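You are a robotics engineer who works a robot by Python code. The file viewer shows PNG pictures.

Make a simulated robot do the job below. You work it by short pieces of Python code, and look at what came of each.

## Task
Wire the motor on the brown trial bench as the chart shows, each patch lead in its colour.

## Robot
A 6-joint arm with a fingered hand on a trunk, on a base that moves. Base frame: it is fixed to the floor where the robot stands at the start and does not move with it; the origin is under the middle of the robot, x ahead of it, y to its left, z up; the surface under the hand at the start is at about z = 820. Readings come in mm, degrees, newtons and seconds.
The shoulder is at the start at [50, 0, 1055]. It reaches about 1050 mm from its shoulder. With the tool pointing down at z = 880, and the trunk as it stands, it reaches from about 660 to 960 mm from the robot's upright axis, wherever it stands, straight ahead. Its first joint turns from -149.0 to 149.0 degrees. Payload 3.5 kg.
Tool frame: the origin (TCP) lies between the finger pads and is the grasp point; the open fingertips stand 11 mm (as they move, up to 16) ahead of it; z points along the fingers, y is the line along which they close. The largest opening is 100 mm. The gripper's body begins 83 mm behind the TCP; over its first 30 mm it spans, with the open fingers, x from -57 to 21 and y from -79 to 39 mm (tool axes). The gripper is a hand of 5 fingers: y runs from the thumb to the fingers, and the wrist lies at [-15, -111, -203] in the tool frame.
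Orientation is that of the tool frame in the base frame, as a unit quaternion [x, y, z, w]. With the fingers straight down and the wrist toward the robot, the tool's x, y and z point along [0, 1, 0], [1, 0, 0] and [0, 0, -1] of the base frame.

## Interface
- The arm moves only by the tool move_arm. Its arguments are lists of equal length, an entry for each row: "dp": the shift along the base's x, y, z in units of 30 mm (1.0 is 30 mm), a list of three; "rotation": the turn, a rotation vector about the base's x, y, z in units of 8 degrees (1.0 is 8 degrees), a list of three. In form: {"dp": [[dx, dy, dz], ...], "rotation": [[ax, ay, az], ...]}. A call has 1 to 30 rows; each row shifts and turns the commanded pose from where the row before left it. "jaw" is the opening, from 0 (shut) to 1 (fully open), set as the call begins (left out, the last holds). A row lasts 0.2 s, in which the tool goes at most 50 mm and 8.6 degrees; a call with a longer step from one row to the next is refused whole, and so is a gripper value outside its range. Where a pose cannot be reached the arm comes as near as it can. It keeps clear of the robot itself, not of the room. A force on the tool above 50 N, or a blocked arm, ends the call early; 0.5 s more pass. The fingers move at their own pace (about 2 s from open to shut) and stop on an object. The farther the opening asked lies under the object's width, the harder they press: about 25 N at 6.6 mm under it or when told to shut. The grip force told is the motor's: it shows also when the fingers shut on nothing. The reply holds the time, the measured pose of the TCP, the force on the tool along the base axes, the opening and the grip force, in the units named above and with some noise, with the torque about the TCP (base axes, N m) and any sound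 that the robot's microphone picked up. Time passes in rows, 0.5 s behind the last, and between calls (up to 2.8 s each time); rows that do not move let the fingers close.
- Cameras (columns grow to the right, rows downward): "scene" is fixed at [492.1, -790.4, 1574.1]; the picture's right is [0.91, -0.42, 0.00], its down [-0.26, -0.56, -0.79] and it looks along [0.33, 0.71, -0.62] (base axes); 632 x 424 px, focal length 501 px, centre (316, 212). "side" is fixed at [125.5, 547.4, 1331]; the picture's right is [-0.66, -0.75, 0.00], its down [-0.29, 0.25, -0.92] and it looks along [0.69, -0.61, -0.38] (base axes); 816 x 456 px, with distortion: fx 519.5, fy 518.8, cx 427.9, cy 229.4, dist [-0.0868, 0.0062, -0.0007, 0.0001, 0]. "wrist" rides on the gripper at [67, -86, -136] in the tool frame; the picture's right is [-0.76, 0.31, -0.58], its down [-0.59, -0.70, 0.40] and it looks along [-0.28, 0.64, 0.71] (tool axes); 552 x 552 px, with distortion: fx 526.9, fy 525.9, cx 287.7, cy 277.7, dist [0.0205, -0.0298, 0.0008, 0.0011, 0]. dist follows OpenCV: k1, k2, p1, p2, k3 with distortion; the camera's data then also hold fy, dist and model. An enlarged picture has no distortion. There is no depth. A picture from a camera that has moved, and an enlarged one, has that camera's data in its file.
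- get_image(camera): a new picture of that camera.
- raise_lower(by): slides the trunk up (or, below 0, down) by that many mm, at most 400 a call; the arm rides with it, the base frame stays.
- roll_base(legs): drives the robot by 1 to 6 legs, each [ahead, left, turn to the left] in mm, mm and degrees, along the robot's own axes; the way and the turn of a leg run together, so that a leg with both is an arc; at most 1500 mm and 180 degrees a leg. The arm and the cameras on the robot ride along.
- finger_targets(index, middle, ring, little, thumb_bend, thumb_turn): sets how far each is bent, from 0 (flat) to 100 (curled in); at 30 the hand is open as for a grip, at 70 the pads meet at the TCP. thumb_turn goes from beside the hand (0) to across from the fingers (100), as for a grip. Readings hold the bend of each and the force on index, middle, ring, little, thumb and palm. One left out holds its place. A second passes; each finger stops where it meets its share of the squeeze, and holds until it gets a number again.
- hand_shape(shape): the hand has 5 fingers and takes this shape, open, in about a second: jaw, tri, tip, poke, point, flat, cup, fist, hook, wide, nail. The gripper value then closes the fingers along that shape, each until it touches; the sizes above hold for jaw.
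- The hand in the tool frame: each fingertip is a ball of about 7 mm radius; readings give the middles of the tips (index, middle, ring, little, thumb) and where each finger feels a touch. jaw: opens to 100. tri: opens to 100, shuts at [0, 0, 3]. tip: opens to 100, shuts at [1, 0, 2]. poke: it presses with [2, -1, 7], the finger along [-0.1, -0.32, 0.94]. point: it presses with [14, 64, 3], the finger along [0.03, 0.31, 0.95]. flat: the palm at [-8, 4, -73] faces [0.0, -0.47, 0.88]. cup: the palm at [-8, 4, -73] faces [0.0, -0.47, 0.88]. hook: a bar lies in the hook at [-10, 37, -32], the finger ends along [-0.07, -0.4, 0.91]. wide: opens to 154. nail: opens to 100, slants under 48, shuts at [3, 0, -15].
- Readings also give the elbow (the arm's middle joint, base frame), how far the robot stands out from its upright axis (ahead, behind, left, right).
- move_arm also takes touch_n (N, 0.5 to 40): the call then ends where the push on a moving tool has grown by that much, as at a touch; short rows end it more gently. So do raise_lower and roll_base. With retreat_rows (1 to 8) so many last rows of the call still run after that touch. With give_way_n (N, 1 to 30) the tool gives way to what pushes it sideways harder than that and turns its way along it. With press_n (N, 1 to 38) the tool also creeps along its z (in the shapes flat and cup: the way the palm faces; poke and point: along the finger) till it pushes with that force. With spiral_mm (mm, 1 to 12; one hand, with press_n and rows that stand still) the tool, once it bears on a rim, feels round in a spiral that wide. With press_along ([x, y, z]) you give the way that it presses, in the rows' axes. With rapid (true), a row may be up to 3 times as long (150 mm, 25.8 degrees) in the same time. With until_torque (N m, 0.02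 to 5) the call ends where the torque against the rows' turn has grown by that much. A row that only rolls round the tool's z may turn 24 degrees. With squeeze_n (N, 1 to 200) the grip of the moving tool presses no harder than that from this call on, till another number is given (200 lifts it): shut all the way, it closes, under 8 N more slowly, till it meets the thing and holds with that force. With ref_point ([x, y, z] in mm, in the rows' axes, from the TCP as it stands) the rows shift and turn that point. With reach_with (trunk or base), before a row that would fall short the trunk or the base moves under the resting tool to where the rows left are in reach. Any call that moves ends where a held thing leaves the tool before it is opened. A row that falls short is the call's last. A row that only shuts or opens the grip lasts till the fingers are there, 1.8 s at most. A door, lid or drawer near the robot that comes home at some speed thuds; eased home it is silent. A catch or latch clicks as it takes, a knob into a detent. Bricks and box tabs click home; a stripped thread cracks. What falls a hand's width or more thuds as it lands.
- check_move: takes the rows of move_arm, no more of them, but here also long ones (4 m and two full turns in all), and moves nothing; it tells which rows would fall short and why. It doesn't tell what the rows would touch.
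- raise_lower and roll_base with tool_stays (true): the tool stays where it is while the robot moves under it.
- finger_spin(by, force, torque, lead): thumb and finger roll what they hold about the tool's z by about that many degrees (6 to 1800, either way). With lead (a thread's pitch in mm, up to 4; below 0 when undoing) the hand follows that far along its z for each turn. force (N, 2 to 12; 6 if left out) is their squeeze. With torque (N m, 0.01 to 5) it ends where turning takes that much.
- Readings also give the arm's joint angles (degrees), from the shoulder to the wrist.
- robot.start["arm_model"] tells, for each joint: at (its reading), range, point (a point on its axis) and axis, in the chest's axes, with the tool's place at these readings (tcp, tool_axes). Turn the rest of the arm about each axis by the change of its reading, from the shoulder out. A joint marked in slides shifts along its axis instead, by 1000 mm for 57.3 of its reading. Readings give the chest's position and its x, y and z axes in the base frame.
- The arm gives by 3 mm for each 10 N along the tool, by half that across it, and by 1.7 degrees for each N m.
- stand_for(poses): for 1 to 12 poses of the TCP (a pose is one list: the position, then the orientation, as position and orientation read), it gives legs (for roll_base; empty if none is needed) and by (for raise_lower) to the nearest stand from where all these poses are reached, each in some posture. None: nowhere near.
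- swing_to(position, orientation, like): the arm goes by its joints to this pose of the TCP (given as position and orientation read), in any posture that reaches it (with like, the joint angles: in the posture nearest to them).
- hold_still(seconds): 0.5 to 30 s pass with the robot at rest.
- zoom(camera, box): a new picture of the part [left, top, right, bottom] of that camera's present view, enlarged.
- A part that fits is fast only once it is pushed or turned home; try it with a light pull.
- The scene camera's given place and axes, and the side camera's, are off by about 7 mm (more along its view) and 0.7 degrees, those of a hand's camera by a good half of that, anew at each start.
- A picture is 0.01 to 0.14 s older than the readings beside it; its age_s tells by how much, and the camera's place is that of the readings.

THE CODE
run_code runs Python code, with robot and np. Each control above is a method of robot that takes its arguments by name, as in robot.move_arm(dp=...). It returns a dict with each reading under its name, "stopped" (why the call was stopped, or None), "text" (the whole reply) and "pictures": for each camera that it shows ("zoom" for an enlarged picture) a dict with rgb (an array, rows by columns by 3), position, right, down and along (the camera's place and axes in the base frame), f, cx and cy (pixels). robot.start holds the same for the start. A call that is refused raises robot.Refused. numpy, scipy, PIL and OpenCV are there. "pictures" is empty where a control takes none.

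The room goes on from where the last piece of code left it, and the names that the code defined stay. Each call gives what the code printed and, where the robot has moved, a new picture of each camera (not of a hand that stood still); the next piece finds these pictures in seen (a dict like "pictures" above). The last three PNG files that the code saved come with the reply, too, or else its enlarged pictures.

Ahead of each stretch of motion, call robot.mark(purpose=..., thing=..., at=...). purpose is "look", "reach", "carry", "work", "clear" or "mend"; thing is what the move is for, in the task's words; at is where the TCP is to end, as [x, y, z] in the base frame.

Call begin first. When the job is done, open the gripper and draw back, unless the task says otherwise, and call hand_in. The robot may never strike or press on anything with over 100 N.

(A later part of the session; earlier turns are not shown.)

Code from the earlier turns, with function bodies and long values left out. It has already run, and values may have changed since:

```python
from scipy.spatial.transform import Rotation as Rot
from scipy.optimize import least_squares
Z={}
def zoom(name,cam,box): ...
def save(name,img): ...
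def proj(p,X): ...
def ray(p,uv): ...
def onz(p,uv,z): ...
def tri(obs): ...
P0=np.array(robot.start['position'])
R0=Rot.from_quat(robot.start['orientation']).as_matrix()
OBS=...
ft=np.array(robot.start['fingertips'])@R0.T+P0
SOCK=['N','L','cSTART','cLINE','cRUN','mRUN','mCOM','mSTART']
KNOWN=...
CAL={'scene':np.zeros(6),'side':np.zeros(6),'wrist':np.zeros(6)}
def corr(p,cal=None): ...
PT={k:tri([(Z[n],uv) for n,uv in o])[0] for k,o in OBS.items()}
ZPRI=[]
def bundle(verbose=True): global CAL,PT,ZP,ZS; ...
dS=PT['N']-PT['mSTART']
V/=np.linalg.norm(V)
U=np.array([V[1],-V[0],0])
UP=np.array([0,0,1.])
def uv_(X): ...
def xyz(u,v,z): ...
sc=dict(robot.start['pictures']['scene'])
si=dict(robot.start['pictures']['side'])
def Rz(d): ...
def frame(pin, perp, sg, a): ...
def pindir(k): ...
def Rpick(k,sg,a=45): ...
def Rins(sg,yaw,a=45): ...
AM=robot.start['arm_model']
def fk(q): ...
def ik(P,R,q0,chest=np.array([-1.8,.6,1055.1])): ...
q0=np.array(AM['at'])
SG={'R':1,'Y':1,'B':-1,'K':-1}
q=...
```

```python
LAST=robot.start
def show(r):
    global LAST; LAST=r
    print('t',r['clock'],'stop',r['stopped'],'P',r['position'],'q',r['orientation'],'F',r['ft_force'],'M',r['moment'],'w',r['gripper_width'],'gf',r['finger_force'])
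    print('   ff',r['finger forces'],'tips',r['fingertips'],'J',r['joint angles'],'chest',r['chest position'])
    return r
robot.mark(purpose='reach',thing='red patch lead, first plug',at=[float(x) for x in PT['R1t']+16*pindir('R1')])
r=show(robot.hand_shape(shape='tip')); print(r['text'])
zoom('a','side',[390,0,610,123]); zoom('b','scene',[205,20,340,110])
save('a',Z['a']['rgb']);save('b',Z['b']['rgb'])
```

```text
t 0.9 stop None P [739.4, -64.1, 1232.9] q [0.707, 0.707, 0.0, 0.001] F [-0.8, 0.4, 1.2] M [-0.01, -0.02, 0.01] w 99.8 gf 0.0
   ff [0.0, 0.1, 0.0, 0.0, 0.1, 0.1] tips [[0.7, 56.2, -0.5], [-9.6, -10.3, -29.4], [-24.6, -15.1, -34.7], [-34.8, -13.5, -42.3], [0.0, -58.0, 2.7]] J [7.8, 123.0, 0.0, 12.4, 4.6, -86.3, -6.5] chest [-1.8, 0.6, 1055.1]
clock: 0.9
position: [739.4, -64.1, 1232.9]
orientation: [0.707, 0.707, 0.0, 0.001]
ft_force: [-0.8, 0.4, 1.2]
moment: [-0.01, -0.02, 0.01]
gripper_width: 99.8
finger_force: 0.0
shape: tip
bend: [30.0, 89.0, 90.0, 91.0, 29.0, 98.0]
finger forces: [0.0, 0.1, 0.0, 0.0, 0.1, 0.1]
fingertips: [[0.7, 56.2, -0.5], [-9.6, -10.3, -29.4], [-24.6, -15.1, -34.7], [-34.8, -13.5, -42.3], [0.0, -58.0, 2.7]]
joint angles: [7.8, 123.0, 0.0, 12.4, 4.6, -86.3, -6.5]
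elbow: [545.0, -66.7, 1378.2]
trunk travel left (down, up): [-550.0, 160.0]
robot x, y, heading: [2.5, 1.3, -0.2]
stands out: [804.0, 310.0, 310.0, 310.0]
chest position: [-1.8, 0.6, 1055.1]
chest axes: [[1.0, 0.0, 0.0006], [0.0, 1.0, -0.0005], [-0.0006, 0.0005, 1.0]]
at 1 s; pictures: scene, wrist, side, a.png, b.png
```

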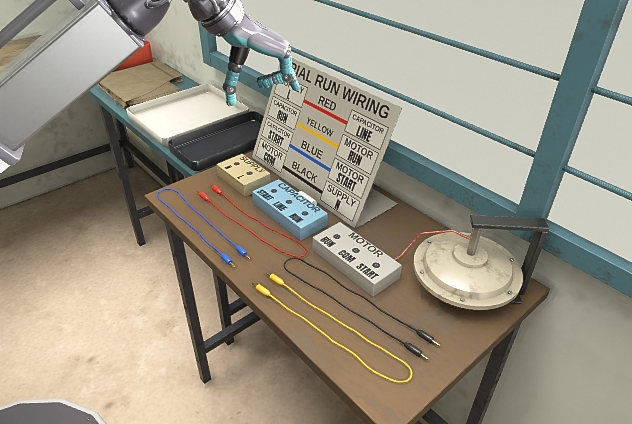

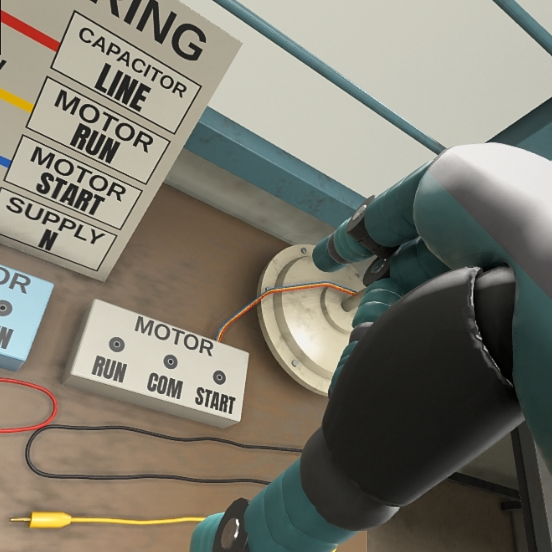

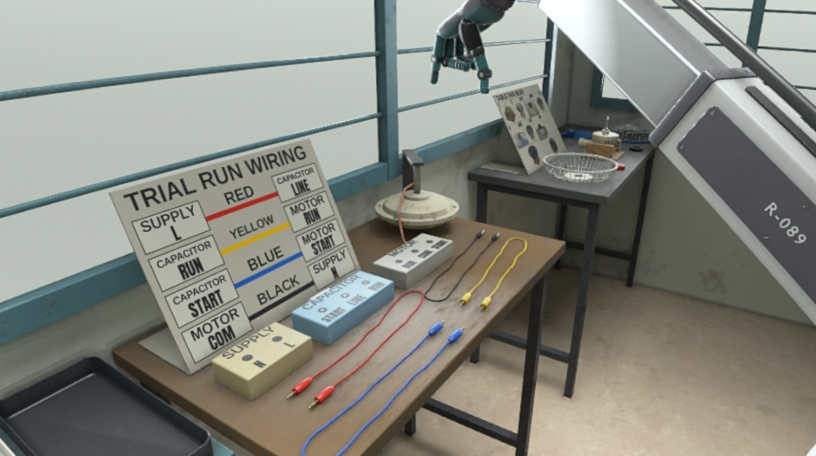

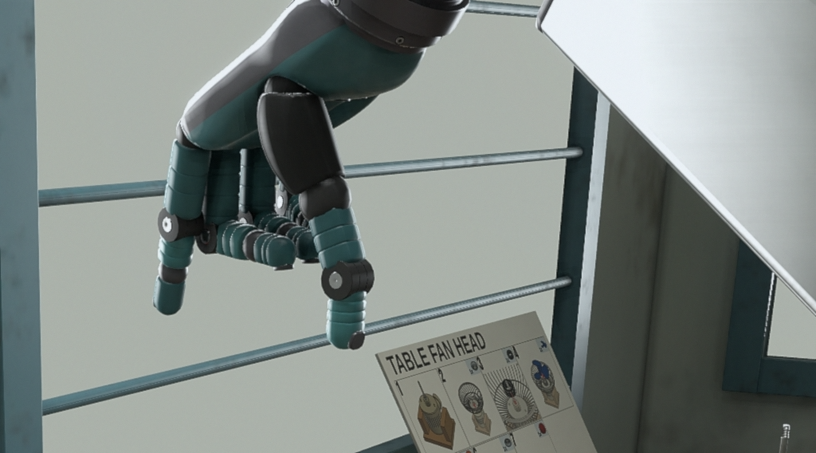

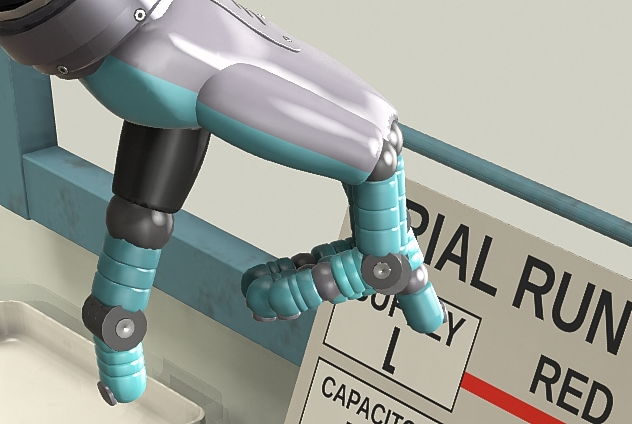

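```python
from scipy.interpolate import CubicSpline, PchipInterpolator
def pose(r=None):
    r=LAST if r is None else r
    return np.array(r['position']),Rot.from_quat(r['orientation']).as_matrix()
def plan(way,start=None,vmax=38,wmax=7.0,nmin=2):
    """way: list of (P,R). smooth path through them, eased at both ends"""
    P,R=pose() if start is None else start
    Ps=[P]+[np.array(w[0],float) for w in way]; Rs=[R]+[w[1] for w in way]
    rv=[Rot.from_matrix(x@R.T).as_rotvec() for x in Rs]
    s=[0]
    for i in range(1,len(Ps)):
        s.append(s[-1]+max(np.linalg.norm(Ps[i]-Ps[i-1])/vmax,np.degrees(Rot.from_matrix(Rs[i]@Rs[i-1].T).magnitude())/wmax,1e-3))
    s=np.array(s); f=PchipInterpolator(s,np.hstack([np.array(Ps),np.array(rv)]))
    n=max(nmin,int(np.ceil(s[-1]))+2)
    while True:
        w=np.array([min(1,(i+.7)/2.5,(n-i-.3)/2.5) for i in range(n)]); t=np.concatenate([[0],np.cumsum(w)/w.sum()])*s[-1]
        y=f(np.clip(t,0,s[-1])); dp=np.diff(y[:,:3],axis=0); rr=Rot.from_rotvec(y[:,3:]); dr=np.degrees((rr[1:]*rr[:-1].inv()).as_rotvec())
        if np.linalg.norm(dp,axis=1).max()<=min(49,vmax*1.25) and np.linalg.norm(dr,axis=1).max()<=min(8.5,wmax*1.2): break
        n+=1
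    return (dp/30).tolist(),(dr/8).tolist()
def go(way,start=None,vmax=38,wmax=7.0,nmin=2,check=True,**kw):
    dp,dr=plan(way,start,vmax,wmax,nmin)
    assert len(dp)<=30,len(dp)
    r=show(robot.move_arm(dp=dp,rotation=dr,**kw))
    P,R=pose(r); print('   rows',len(dp),'err',P-way[-1][0],np.degrees(Rot.from_matrix(R@way[-1][1].T).as_rotvec()))
    return r
def chk(way,start=None):
    dp,dr=plan(way,start); print(len(dp),robot.check_move(dp=dp,rotation=dr)['text'])
def wpic(p):
    p=dict(p);p['cam']='wrist';p['tcp'],p['R']=pose();return p
def zat(name,cam,X,half,sv=True):
    """enlarge around base point X, half = half height in px"""
    base=dict(LAST['pictures'][cam]) if cam in LAST.get('pictures',{}) else dict(seen[cam])
    base['cam']=cam
    if cam=='wrist': base=wpic(base)
    c=proj(corr(base),X)[0]; h,w=base['rgb'].shape[:2]; hw=half*w/h
    c[0]=np.clip(c[0],hw,w-hw);c[1]=np.clip(c[1],half,h-half)
    p=zoom(name,cam,[c[0]-hw,c[1]-half,c[0]+hw,c[1]+half])
    if cam=='wrist': p['tcp'],p['R']=pose()
    if sv: save(name,p['rgb'])
    return p
A={1:40,-1:45}
def grip_pt(k): return PT[k+'t']+20*pindir(k)
Rg=Rpick('R1',1,40); G=grip_pt('R1')
way=[(G+[0,0,50],Rg)]
chk(way)
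r=go(way,jaw=0.27)
zat('w1','wrist',G,110)
print(proj(corr(Z['w1']),[PT[k] for k in('R1p','R1t','R2p','R2t','N','L')]))
```

```text
15 every row is in reach
fingertips at the last pose, as now bent (base frame): [[761.0, 291.0, 880.0], [706.0, 245.0, 897.0], [707.0, 229.0, 891.0], [712.0, 217.0, 889.0], [653.0, 257.0, 877.0]]
t 4.9 stop None P [709.1, 273.6, 877.6] q [0.555, 0.758, 0.2, -0.278] F [-0.1, -0.1, 0.5] M [0.01, 0.0, 0.01] w 26.9 gf 0.0
   ff [0.0, 0.0, 0.0, 0.0, 0.0, 0.2] tips [[0.2, 20.3, 3.5], [-8.3, -11.5, -31.1], [-24.2, -16.1, -40.9], [-32.9, -16.0, -49.4], [-0.1, -21.4, 3.1]] J [-9.8, 87.1, 0.0, 7.3, 45.3, -56.3, -9.4] chest [-1.8, 1.1, 1055.1]
   rows 15 err [ 1.11  0.51 -3.18] [-0.04  0.31 -0.16]
[[ 546.33  589.73]
 [ 854.63  675.06]
 [ 451.89  838.28]
 [ 800.3   951.84]
 [ 733.07  115.84]
 [1057.1   180.43]]
at 5 s; pictures: scene, wrist, side, w1.png
```

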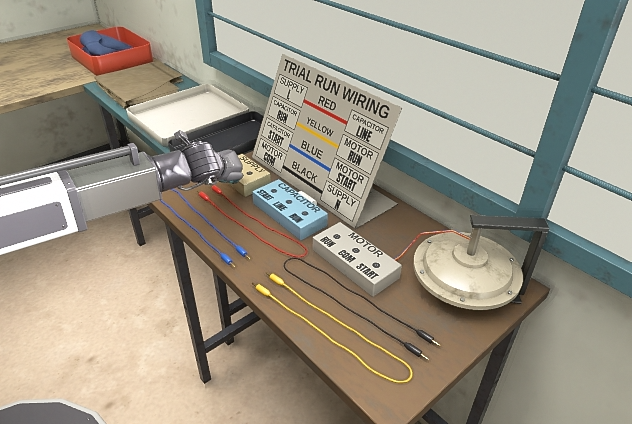

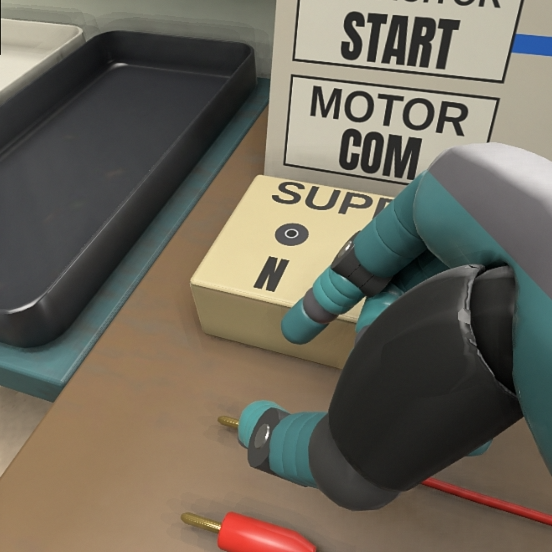

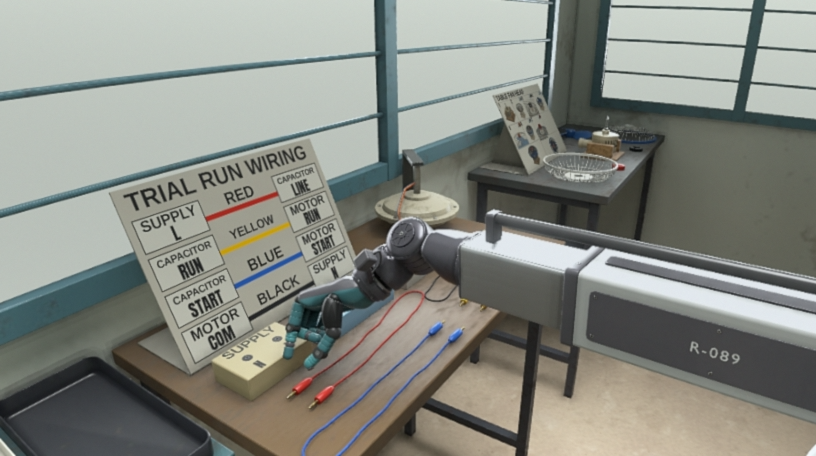

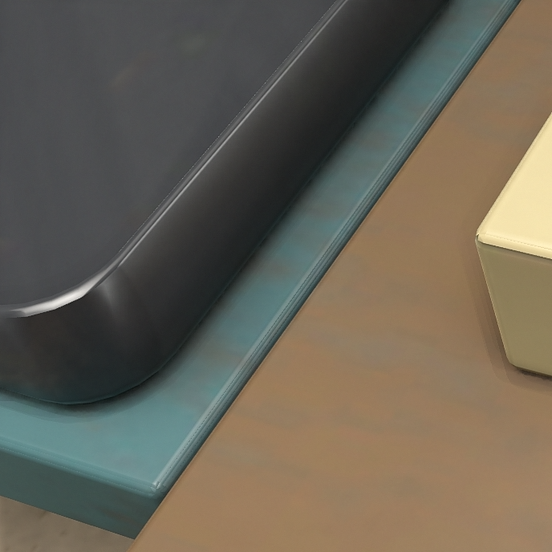

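```python
def pic(cam):
    r=robot.get_image(camera=cam); p=dict(r['pictures'][cam]); p['cam']=cam
    if cam=='wrist':
        if 'position' in r: p['tcp'],p['R']=pose(r)
        else: p['tcp'],p['R']=pose()
    return p,r
def zat(name,cam,X,half,sv=True):
    base,_=pic(cam)
    c=proj(corr(base),X)[0]; h,w=base['rgb'].shape[:2]; hw=half*w/h
    c[0]=np.clip(c[0],hw,w-hw);c[1]=np.clip(c[1],half,h-half)
    p=zoom(name,cam,[c[0]-hw,c[1]-half,c[0]+hw,c[1]+half])
    if cam=='wrist': p['tcp'],p['R']=base['tcp'],base['R']
    if sv: save(name,p['rgb'])
    return p
p,r=pic('wrist'); print(r.keys(), r['text'])
def tips(r=None):
    r=LAST if r is None else r
    P,R=pose(r); return np.array(r['fingertips'])@R.T+P
zat('w1','wrist',PT['N']*.5+.5*tips()[0],90)
zat('w1b','wrist',PT['R1p']*.5+.5*PT['R2p'],90)
zat('s1','side',G+[0,0,25],50)
for n in('w1','w1b','s1'):
    print(n,dict(zip(['R1p','R2p','R2t','N','index','thumb'],proj(corr(Z[n]),[PT[k] for k in('R1p','R2p','R2t','N')]+[tips()[0],tips()[4]]))))
```

```text
dict_keys(['stopped', 'text', 'taken', 'pictures']) taken
w1 {'R1p': array([ 40.71, 721.26]), 'R2p': array([ -74.67, 1024.94]), 'R2t': array([ 351.01, 1163.69]), 'N': array([268.86, 142.28]), 'index': array([285.17, 446.73]), 'thumb': array([169.61, 760.65])}
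w1b {'R1p': array([330.12, 155.7 ]), 'R2p': array([214.41, 460.22]), 'R2t': array([641.28, 599.36]), 'N': array([ 558.91, -424.9 ]), 'index': array([ 575.25, -119.6 ]), 'thumb': array([459.38, 195.2 ])}
s1 {'R1p': array([352.74, 338.02]), 'R2p': array([449.98, 378.38]), 'R2t': array([556.66, 283.52]), 'N': array([179.49, 160.66]), 'index': array([356.61, 156.75]), 'thumb': array([451.12, 195.17])}
at 5 s; pictures: w1.png, w1b.png, s1.png
```

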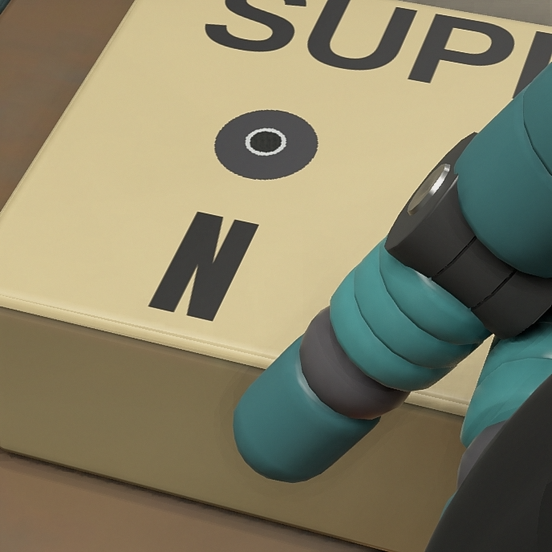

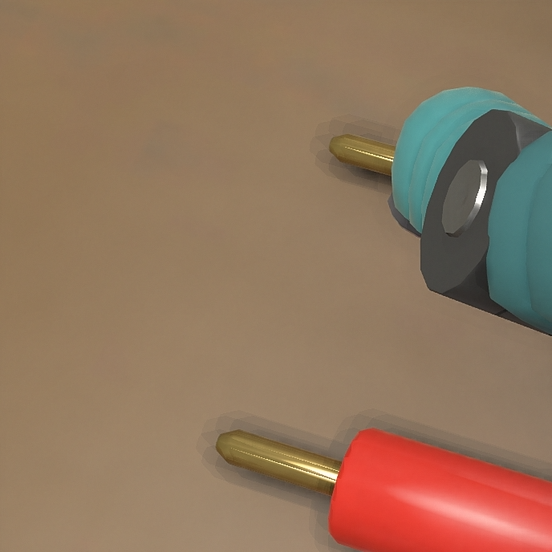

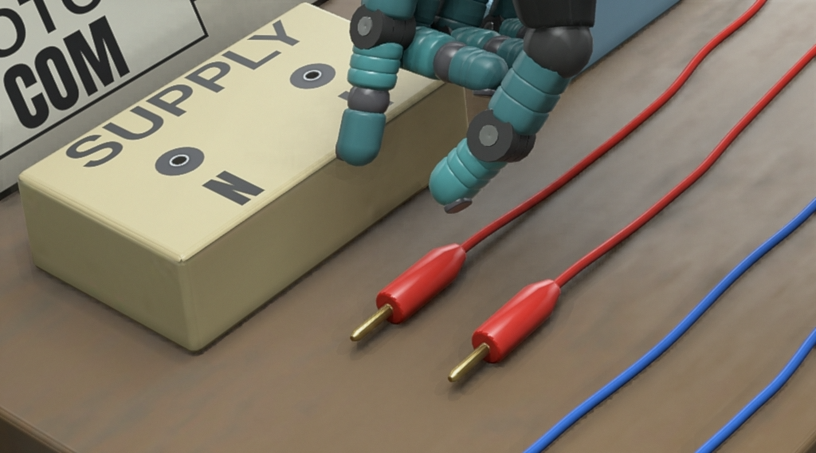

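```python
w0=robot.start['pictures']['wrist']
def camR(p): return np.stack([p['right'],p['down'],p['along']],1)
R0=Rot.from_quat([.70711,.70711,0,0]).as_matrix()
RC=R0.T@camR(w0); PC=R0.T@(w0['position']-P0); print(RC,PC)
def tcp_from(p):
    R=Rot.from_matrix(camR(p)@RC.T).as_matrix(); return p['position']-R@PC,R
for i in range(3):
    p,_=pic('wrist'); P,R=tcp_from(p); print(P,np.degrees(Rot.from_matrix(R@Rg.T).as_rotvec()),p['age_s'])
print(pose()[0],G+[0,0,50],tcp_from(Z['w1'])[0],tcp_from(seen['wrist'])[0])
```

```text
[[-0.76 -0.59 -0.28]
 [ 0.31 -0.7   0.64]
 [-0.58  0.4   0.71]] [  66.9  -87.5 -134.7]
[710.55 273.   878.98] [ 0.06  0.24 -0.1 ] 0.095
[710.55 273.   878.98] [ 0.06  0.24 -0.1 ] 0.095
[710.55 273.   878.98] [ 0.06  0.24 -0.1 ] 0.095
[709.1 273.6 877.6] [707.99 273.09 880.78] [710.55 273.   878.98] [710.55 273.   878.98]
at 5 s; pictures: none, as the robot has not moved
```

```python
print(Z['w0_mot']['position'],w0['position'],Z['w0_yel']['position'])
PC=np.array([67,-86,-136.])
T=tips()
OBS['N'].append(('w1',(266,142.5))); OBS['R1p'].append(('w1b',(331,147))); OBS['R2p'].append(('w1b',(218,446)))
KNOWN+= [('s1',(357,146),T[0]),('s1',(450,186),T[4]),('w1',(281,435),T[0])]
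bundle()
for k in SOCK: print(k,uv_(PT[k]))
print([np.linalg.norm(PT[a]-PT[b]) for a,b in zip(SOCK,SOCK[1:])])
```

```text
[ 651.7    2.6 1367.4] [ 651.7    2.6 1367.4] [ 651.7    2.6 1367.4]
cost 14.593948899268472 241 {'scene': array([-3.16, -5.67,  9.58,  0.05, -0.47,  0.02]), 'side': array([ 3.15, -4.47, -0.4 , -0.16,  0.06, -0.05]), 'wrist': array([ 2.12, -5.7 , -3.09,  0.05,  0.14,  0.08])} 861.9134036457914 828.765336396874 [1.25 1.45 1.04 0.15 0.13 0.17 1.08 1.17]
N [780.07 323.14 861.92] [1.33 0.85 1.09] [0.1, 0.1, 0.1]
L [796.78 265.62 861.92] [1.32 0.84 1.09] [0.1, 0.1]
cSTART [825.93 165.23 861.89] [1.3  0.85 1.09] [0.1, 0.1]
cLINE [842.52 107.79 861.92] [1.32 0.89 1.09] [0.1, 0.1]
cRUN [859.18  50.38 861.9 ] [1.34 0.96 1.08] [0.0, 0.1, 0.3]
mRUN [889.75 -54.86 861.91] [1.44 1.12 1.09] [0.0, 0.0, 0.1]
mCOM [ 906.4  -112.18  861.92] [1.51 1.24 1.09] [0.0, 0.1, 0.1]
mSTART [ 923.04 -169.65  861.93] [1.59 1.36 1.09] [0.0, 0.1, 0.2]
R1p [697.77 304.72 828.53] [1.32 0.99 1.28] [0.1, 0.4, 0.3]
R1t [713.61 254.86 828.85] [1.4  1.08 1.27] [0.4, 0.4]
R2p [659.97 290.33 828.5 ] [1.26 0.99 1.28] [0.1, 0.4, 0.3]
R2t [676.11 240.42 828.87] [1.34 1.09 1.27] [0.3, 0.2]
B1p [700.65  -8.08 828.56] [1.32 1.24 1.25] [0.2, 0.3]
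B1t [685.51  42.27 828.97] [1.29 1.19 1.25] [0.2, 0.2]
B2p [662.87 -19.16 828.55] [1.3  1.28 1.25] [0.4, 0.5]
B2t [647.63  31.47 828.86] [1.25 1.23 1.25] [0.1, 0.1]
Y1p [717.77 -63.17 828.6 ] [1.33 1.18 1.25] [0.0, 0.4, 0.3]
Y1t [ 738.98 -110.84  829.4 ] [1.39 1.26 1.27] [0.3, 1.0, 0.5]
Y2p [681.02 -79.87 828.58] [1.34 1.34 1.25] [0.1, 0.2]
Y2t [ 702.12 -127.92  829.47] [1.4  1.41 1.28] [0.5, 0.7]
K1p [ 942.24 -374.3   828.74] [2.13 1.95 1.31] [0.1, 0.1]
K1t [ 922.66 -326.58  828.51] [2.02 1.84 1.3 ] [0.3, 0.3]
K2p [ 905.44 -389.87  828.83] [2.06 1.96 1.31] [0.0, 0.1]
K2t [ 885.41 -342.23  828.58] [1.95 1.84 1.29] [0.1, 0.2]
N [839.28  92.39 861.92]
L [839.26  32.5  861.92]
cSTART [839.21 -72.04 861.89]
cLINE [ 839.09 -131.83  861.92]
cRUN [ 839.05 -191.61  861.9 ]
mRUN [ 839.01 -301.2   861.91]
mCOM [ 838.99 -360.89  861.92]
mSTART [ 838.92 -420.72  861.93]
[np.float64(59.895723388154785), np.float64(104.53814114328776), np.float64(59.79229006033952), np.float64(59.779349785623836), np.float64(109.5897604636297), np.float64(59.68866857951963), np.float64(59.825993634341245)]
at 5 s; pictures: none, as the robot has not moved
```

```python
PIN=np.array([0,-0.4,3.3])   # middle between the two tips in the tool frame
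def down_touch(Ptarget,Rt,fine=7,step=1.0,touch=2.5,coarse=7.0,**kw):
    P,R=pose(); Pm=Ptarget+[0,0,fine]
    d=Pm-P; n=max(1,int(np.ceil(np.linalg.norm(d)/coarse)))
    w=np.ones(n); 
    if n>2: w[-1]=.5
    w/=w.sum()
    rv=np.degrees(Rot.from_matrix(Rt@R.T).as_rotvec())
    dp=[d*x for x in w]+[np.array([0,0,-step])]*int(round(fine/step)); dr=[rv*x for x in w]+[np.zeros(3)]*int(round(fine/step))
    r=show(robot.move_arm(dp=(np.array(dp)/30).tolist(),rotation=(np.array(dr)/8).tolist(),touch_n=touch,**kw))
    print('   err',pose()[0]-Ptarget); return r
G=grip_pt('R1'); Rg=Rpick('R1',1,40)
Pt=np.array([G[0],G[1],827.0])-Rg@PIN
r=down_touch(Pt,Rg,fine=7)
print(tips())
zat('a','side',G+[0,0,10],40); zat('b','wrist',G,90)
```

```text
t 8.6 stop stopped in row 13: the force on the tool changed by as much as was asked; the commanded pose now lies on the row's line, as far along as the tool got P [708.0, 272.1, 832.4] q [0.554, 0.759, 0.204, -0.276] F [0.2, 0.0, 1.0] M [-0.01, 0.04, 0.0] w 27.9 gf 0.0
   ff [0.2, 0.0, 0.0, 0.0, 1.0, 0.0] tips [[0.2, 20.3, 3.5], [-8.3, -11.5, -31.1], [-24.2, -16.1, -40.9], [-32.9, -16.0, -49.4], [-0.1, -21.4, 3.1]] J [-9.6, 82.7, 0.0, 7.4, 47.9, -53.3, -13.9] chest [-1.8, 1.1, 1055.1]
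   err [-0.58  0.08  2.87]
[[726.62 280.56 829.93]
 [704.98 243.44 850.79]
 [706.22 224.45 848.01]
 [709.99 212.92 848.91]
 [687.04 267.44 829.88]]
at 9 s; pictures: scene, wrist, side, a.png, b.png
```

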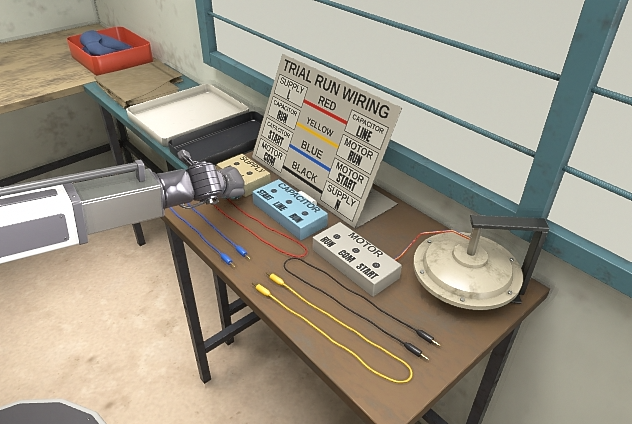

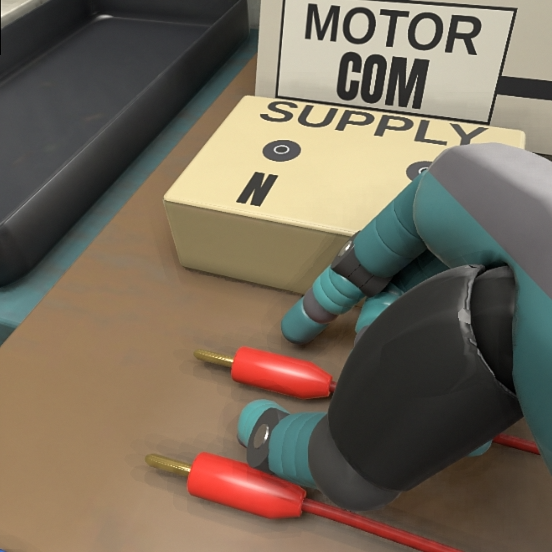

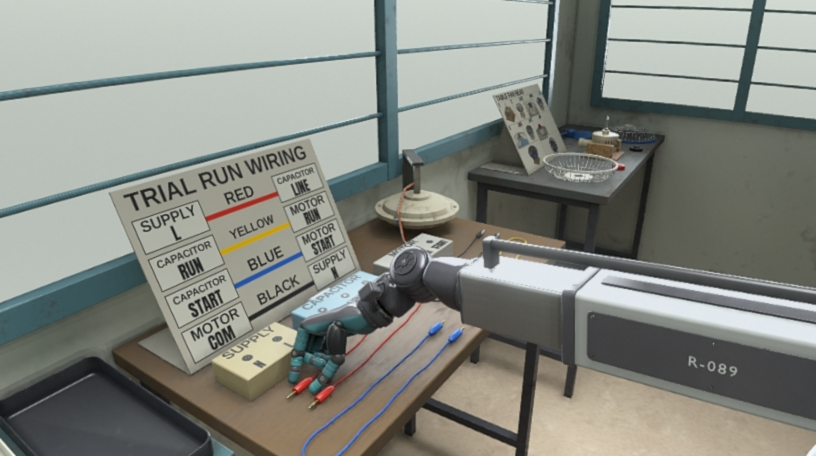

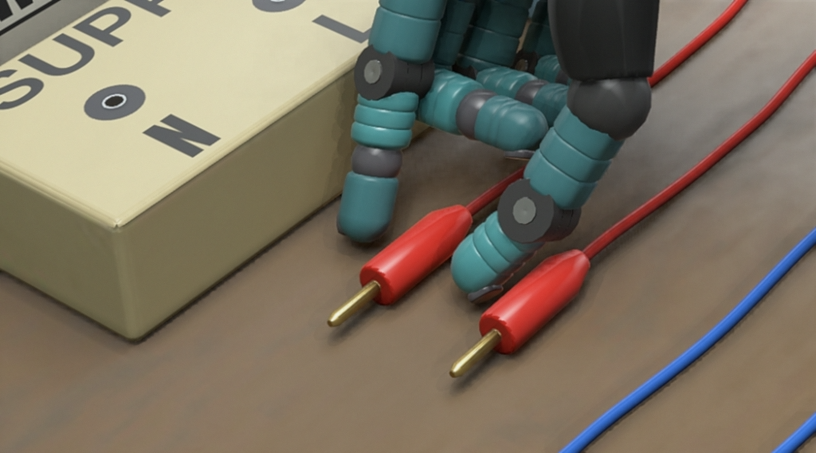

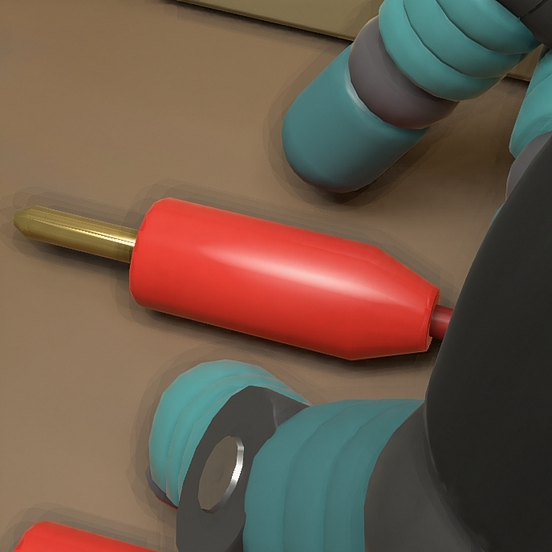

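```python
Z['w2']=Z['b']; T=tips(); KNOWN+=[('w2',(331,141),T[0])]
r=show(robot.move_arm(dp=[[0,0,0]],rotation=[[0,0,0]],jaw=0.0)); print(r['text'])
zat('a','side',G+[0,0,10],40); zat('b','wrist',G,90)
```

```text
t 10.7 stop None P [708.4, 270.1, 836.1] q [0.553, 0.759, 0.205, -0.276] F [-0.1, 1.0, 9.7] M [0.03, 0.0, 0.01] w 1.1 gf 12.7
   ff [12.2, 0.0, 0.1, 0.1, 9.8, 0.0] tips [[4.1, 5.0, 1.5], [-8.9, -14.1, -36.6], [-22.7, -18.3, -48.2], [-31.2, -18.2, -57.3], [3.4, -5.0, 1.1]] J [-9.5, 82.9, 0.0, 7.4, 48.1, -53.3, -13.8] chest [-1.2, 1.2, 1055.2]
clock: 10.7
position: [708.4, 270.1, 836.1]
orientation: [0.553, 0.759, 0.205, -0.276]
ft_force: [-0.1, 1.0, 9.7]
mean force: [-0.18, 0.09, 2.47]
moment: [0.03, 0.0, 0.01]
gripper_width: 1.1
finger_force: 12.7
shape: tip
bend: [71.0, 94.0, 98.0, 100.0, 72.0, 100.0]
finger forces: [12.2, 0.0, 0.1, 0.1, 9.8, 0.0]
fingertips: [[4.1, 5.0, 1.5], [-8.9, -14.1, -36.6], [-22.7, -18.3, -48.2], [-31.2, -18.2, -57.3], [3.4, -5.0, 1.1]]
touch: [[1.3, 3.0, 4.1], -, -, -, [1.5, -0.9, 4.3]]
joint angles: [-9.5, 82.9, 0.0, 7.4, 48.1, -53.3, -13.8]
elbow: [543.9, 85.2, 993.9]
joints allow a turn about the tool's z of: [130.0, -70.0]
trunk travel left (down, up): [-550.0, 160.0]
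robot x, y, heading: [2.5, 1.3, -0.2]
stands out: [769.0, 310.0, 310.0, 310.0]
chest position: [-1.2, 1.2, 1055.2]
chest axes: [[1.0, 0.0, 0.0012], [0.0, 1.0, -0.0007], [-0.0012, 0.0007, 1.0]]
at 11 s; pictures: scene, wrist, side, a.png, b.png
```

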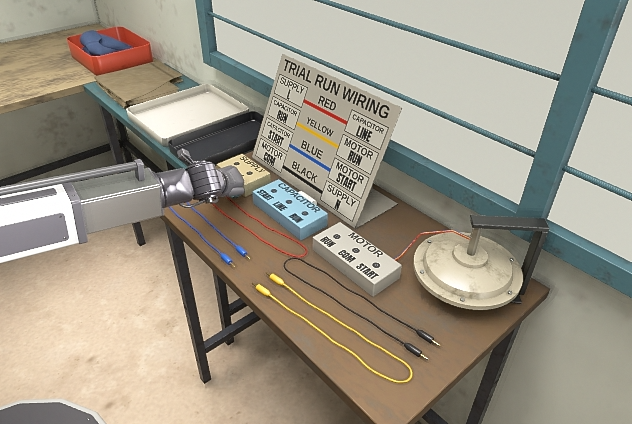

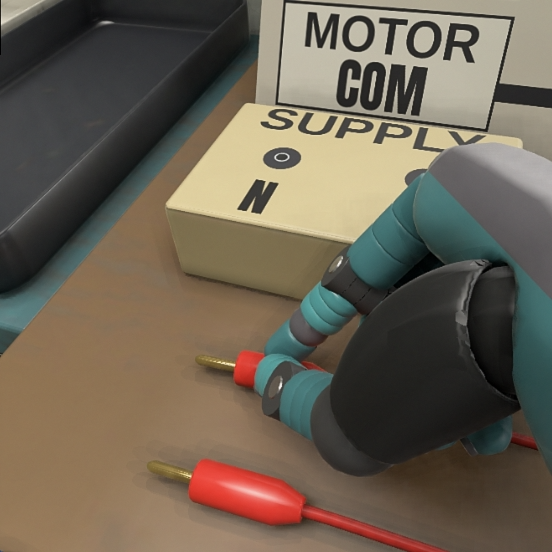

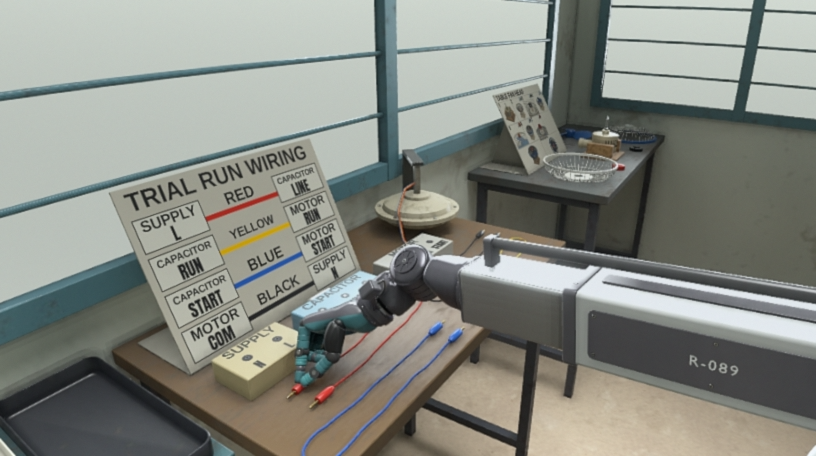

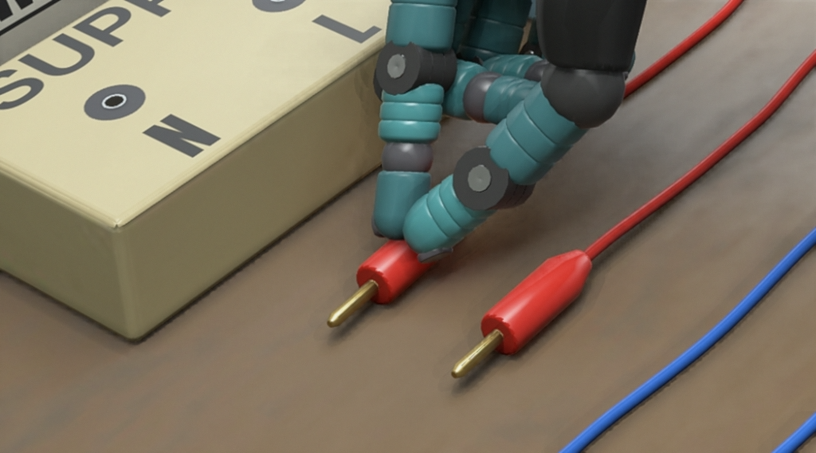

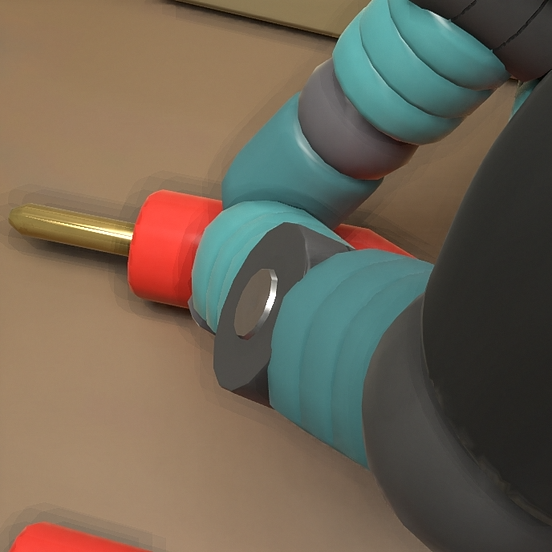

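```python
zat('a','side',G+[0,0,10],20); zat('b','scene',G+[0,0,10],25); zat('c','wrist',G,50)
print(tips())
```

```text
[[711.91 275.52 837.63]
 [704.11 236.78 858.22]
 [705.59 218.33 858.14]
 [709.44 206.58 859.6 ]
 [702.62 271.73 837.43]]
at 11 s; pictures: a.png, b.png, c.png
```

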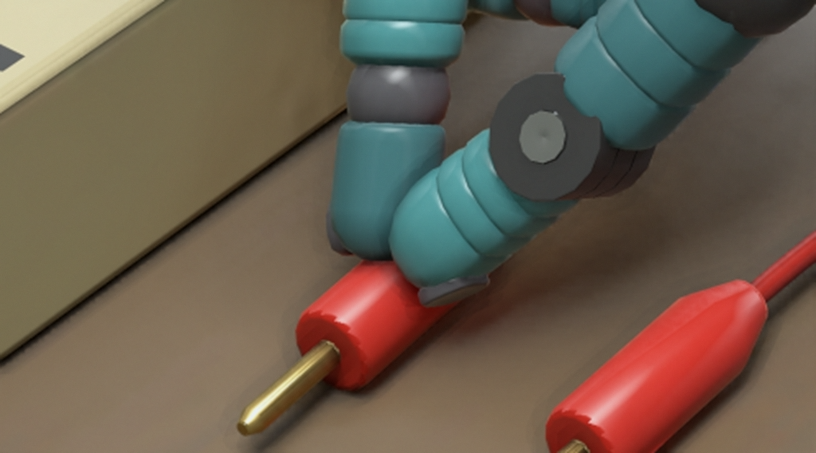

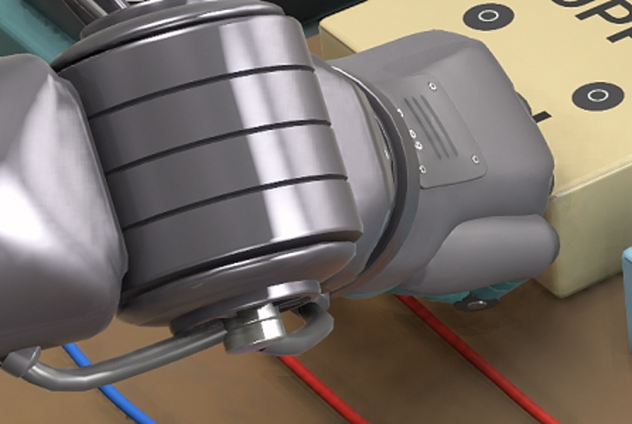

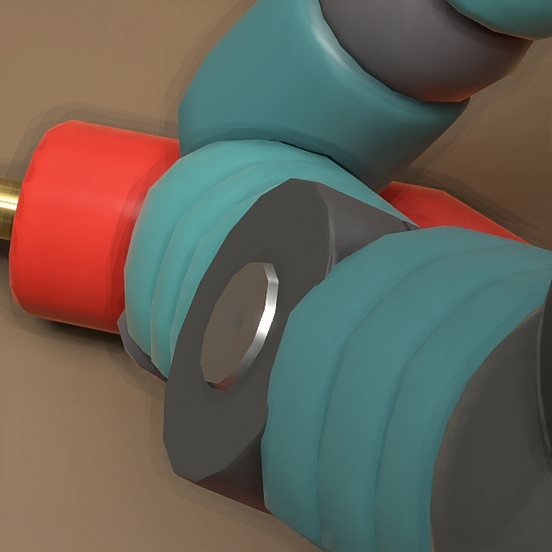

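```python
robot.mark(purpose='mend',thing='red patch lead, first plug',at=[708.0,272.0,880.0])
r=go([(np.array([708.3,272,880.]),Rg)],jaw=0.2,vmax=15)
r=show(robot.hand_shape(shape='nail')); print(r['text'])
zat('a','side',G+[0,0,50],60)
```

```text
t 12.1 stop None P [706.7, 272.9, 876.6] q [0.556, 0.759, 0.198, -0.273] F [-0.1, 0.3, 0.0] M [0.01, -0.01, -0.01] w 20.4 gf 0.1
   ff [0.0, 0.0, 0.0, 0.1, 0.0, 0.0] tips [[1.4, 16.5, 4.2], [-9.1, -11.2, -31.6], [-23.9, -15.8, -40.9], [-32.9, -16.6, -48.8], [1.7, -18.1, 3.1]] J [-10.0, 87.0, 0.0, 7.2, 44.8, -56.0, -9.4] chest [-0.5, -0.1, 1054.8]
   rows 5 err [-1.6  0.9 -3.4] [-0.59 -0.01 -0.02]
t 13.0 stop None P [706.8, 273.0, 876.6] q [0.556, 0.759, 0.199, -0.274] F [-0.5, 0.4, 0.3] M [0.03, -0.01, 0.01] w 99.6 gf 0.1
   ff [0.0, 0.0, 0.1, 0.0, 0.1, 0.1] tips [[-0.2, 55.0, 0.2], [-9.1, -11.2, -31.6], [-23.9, -15.8, -40.9], [-32.9, -16.6, -48.8], [0.0, -56.0, 3.1]] J [-9.9, 87.0, 0.0, 7.2, 44.9, -56.0, -9.5] chest [-0.5, -0.1, 1054.8]
clock: 13.0
position: [706.8, 273.0, 876.6]
orientation: [0.556, 0.759, 0.199, -0.274]
ft_force: [-0.5, 0.4, 0.3]
moment: [0.03, -0.01, 0.01]
gripper_width: 99.6
finger_force: 0.1
shape: nail
bend: [30.0, 91.0, 94.0, 96.0, 30.0, 99.0]
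finger forces: [0.0, 0.0, 0.1, 0.0, 0.1, 0.1]
fingertips: [[-0.2, 55.0, 0.2], [-9.1, -11.2, -31.6], [-23.9, -15.8, -40.9], [-32.9, -16.6, -48.8], [0.0, -56.0, 3.1]]
joint angles: [-9.9, 87.0, 0.0, 7.2, 44.9, -56.0, -9.5]
elbow: [547.8, 89.0, 1029.5]
trunk travel left (down, up): [-550.0, 160.0]
robot x, y, heading: [2.5, 1.3, -0.2]
stands out: [769.0, 310.0, 310.0, 310.0]
chest position: [-0.5, -0.1, 1054.8]
chest axes: [[1.0, 0.0, 0.0005], [0.0, 1.0, -0.001], [-0.0005, 0.001, 1.0]]
at 13 s; pictures: scene, wrist, side, a.png
```

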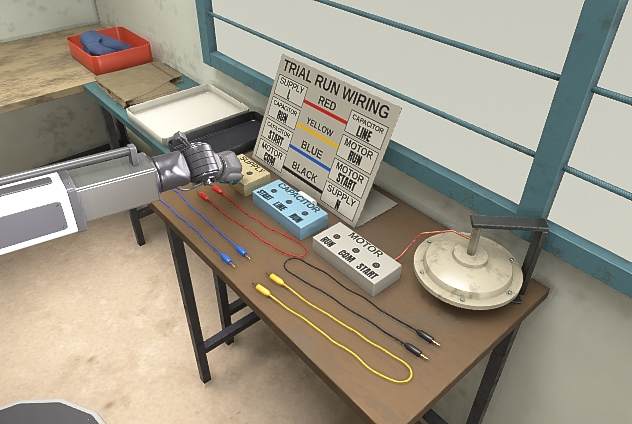

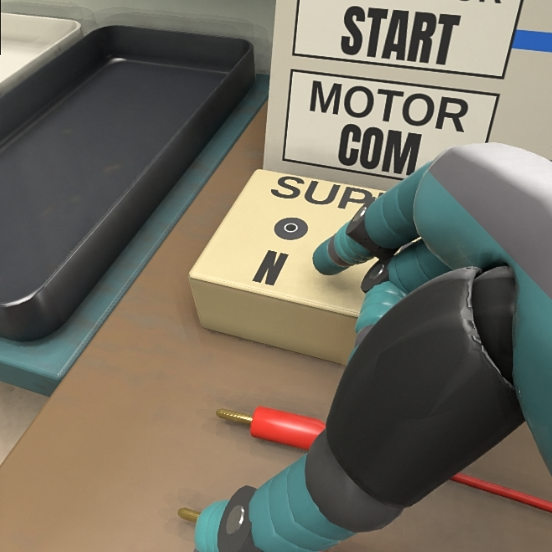

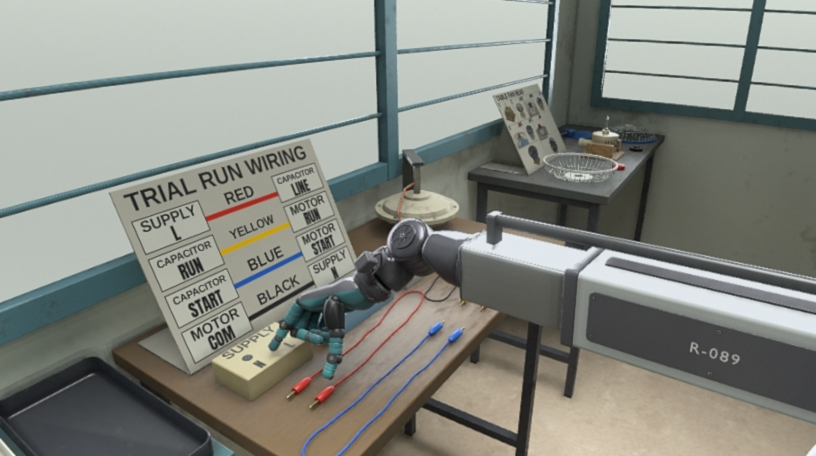

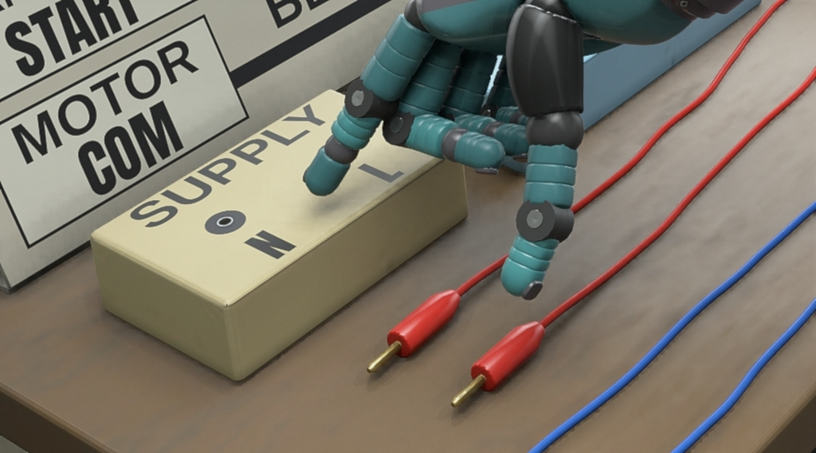

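```python
robot.mark(purpose='reach',thing='red patch lead, first plug',at=[705.0,280.0,825.0])
dp=np.array([[0,0,0]]*3+[[-.3,1,-1],[-.5,1.5,-2],[-.5,1.5,-4],[-.5,1.5,-6],[-.3,1,-6],[0,0,-4]])
r=show(robot.move_arm(dp=(dp/30).tolist(),rotation=[[0,0,0]]*len(dp),jaw=0.24))
print(tips())
zat('a','side',tips()[0]-20*V,40); zat('b','wrist',tips()[[0,4]].mean(0),110); zat('c','scene',tips()[3],45)
```

```text
t 16.8 stop None P [705.7, 279.9, 852.4] q [0.556, 0.759, 0.199, -0.273] F [0.6, -0.1, 0.3] M [0.01, -0.02, 0.02] w 23.7 gf 0.0
   ff [0.0, 0.1, 0.0, 0.0, 0.0, 0.0] tips [[2.9, 18.7, -13.2], [-8.9, -11.0, -31.7], [-24.0, -17.2, -41.2], [-34.3, -16.4, -49.1], [2.5, -20.5, -14.6]] J [-10.6, 84.8, 0.0, 7.2, 45.8, -54.0, -10.9] chest [-0.4, -0.1, 1054.8]
[[725.4  279.68 864.4 ]
 [703.41 250.82 871.21]
 [702.84 232.07 868.95]
 [707.52 219.95 868.49]
 [688.4  266.7  865.29]]
at 17 s; pictures: scene, wrist, side, a.png, b.png, c.png
```

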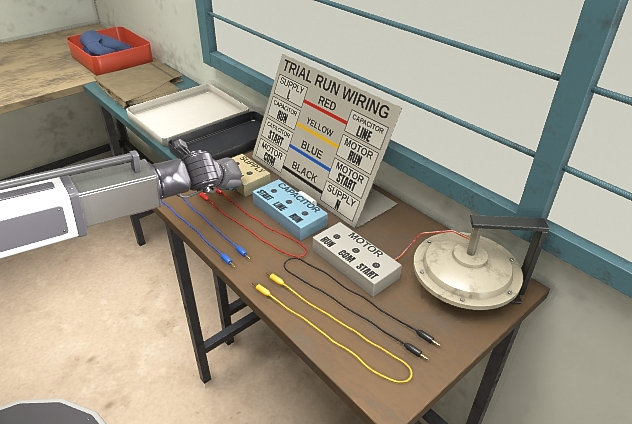

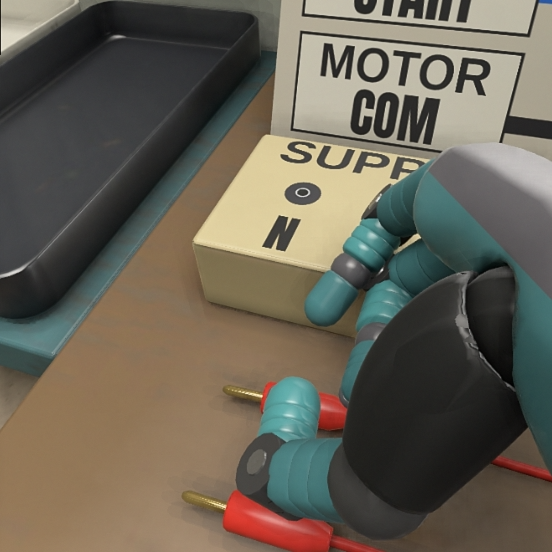

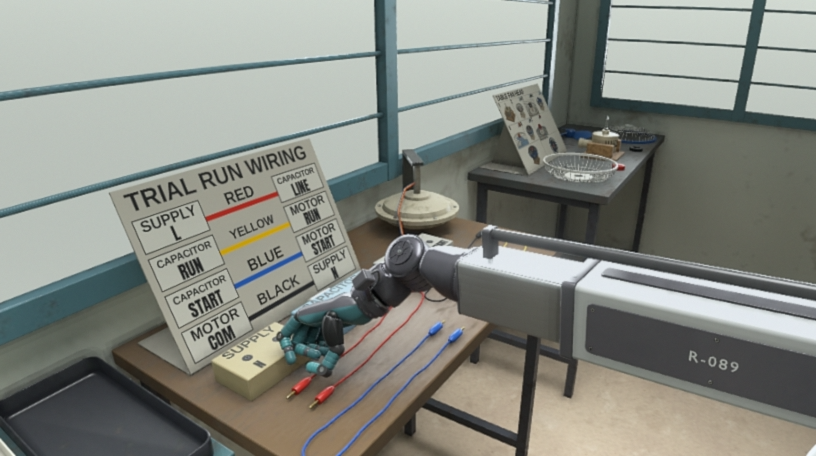

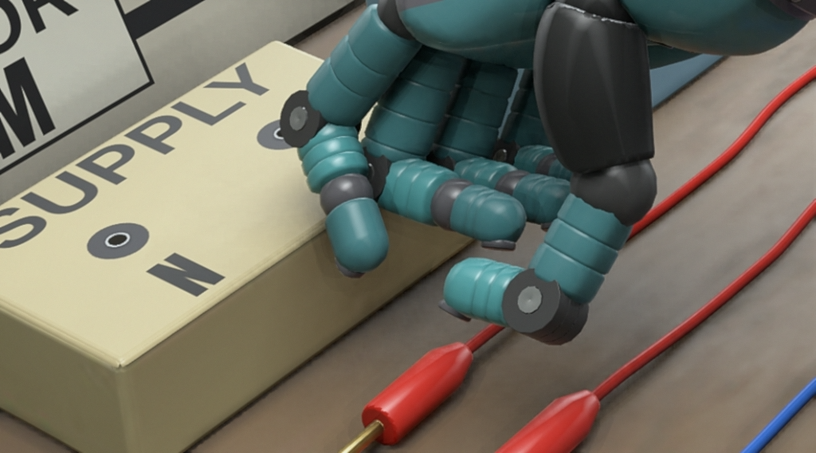

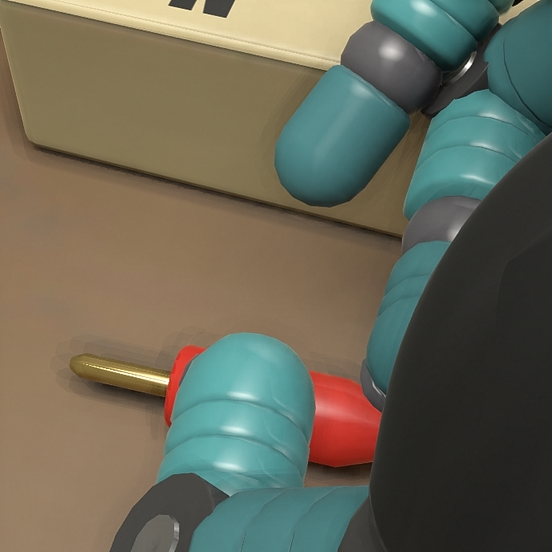

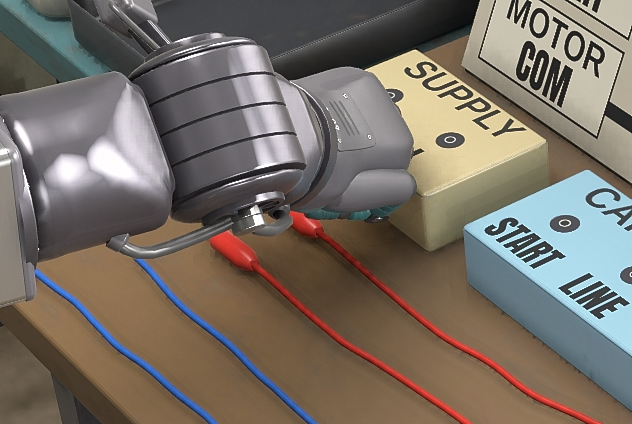

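```python
OBS['R1p'].append(('w2',(15,219))); OBS['R1t'].append(('w2',(436,321)))
ZPRI[:]=[('p',826.5,1.0)]
bundle(False); print(CAL,ZS,ZP,[ (k,PT[k]) for k in ('R1p','R1t','R2p','R2t','L','cLINE')])
PIN=np.array([2.7,-0.9,-13.9])
G=grip_pt('R2'); Rg=Rpick('R2',1,33)
Pt=np.array([G[0],G[1],834.5])-Rg@PIN
robot.mark(purpose='reach',thing='red patch lead, nearer plug',at=Pt.tolist())
r=go([(Pt+[0,0,22],Rg),(Pt+[0,0,2],Rg)],vmax=12,wmax=3)
print(tips())
zat('a','side',G+[0,0,15]-10*V,40); zat('b','wrist',G,110); zat('c','scene',tips()[3],45)
print(proj(corr(Z['b']),[PT['R2p'],PT['R2t'],tips()[0],tips()[4]]))
```

```text
{'scene': array([-4.52, -7.11, 10.17,  0.04, -0.51, -0.03]), 'side': array([ 2.13, -3.5 , -0.23, -0.13,  0.04, -0.05]), 'wrist': array([ 2.  , -5.28, -3.07,  0.06,  0.15,  0.1 ])} 860.9262030352317 827.5695105203711 [('R1p', array([698.31, 305.18, 827.32])), ('R1t', array([713.95, 255.78, 827.7 ])), ('R2p', array([660.47, 290.83, 827.33])), ('R2t', array([676.61, 240.83, 827.71])), ('L', array([797.55, 266.06, 860.93])), ('cLINE', array([843.27, 107.89, 860.93]))]
t 18.7 stop None P [670.3, 264.6, 823.8] q [0.564, 0.775, 0.167, -0.232] F [-0.3, 0.7, 0.1] M [0.02, -0.02, -0.02] w 23.7 gf 0.2
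   ff [0.1, 0.0, 0.0, 0.0, 0.1, 0.0] tips [[2.9, 18.7, -13.2], [-8.9, -11.0, -31.7], [-24.0, -17.2, -41.2], [-34.3, -16.4, -49.1], [2.5, -20.5, -14.6]] J [-11.4, 83.0, 0.0, 5.1, 40.2, -51.4, -11.8] chest [-0.6, -0.1, 1054.8]
   rows 7 err [ 0.61 -0.59  0.43] [0.15 0.22 0.07]
[[689.6  265.81 836.38]
 [667.54 237.63 845.48]
 [667.15 218.75 845.17]
 [671.9  206.68 846.14]
 [652.66 252.67 837.44]]
[[ 43.29 204.89]
 [426.11 323.54]
 [326.32 120.57]
 [245.5  373.89]]
at 19 s; pictures: scene, wrist, side, a.png, b.png, c.png
```

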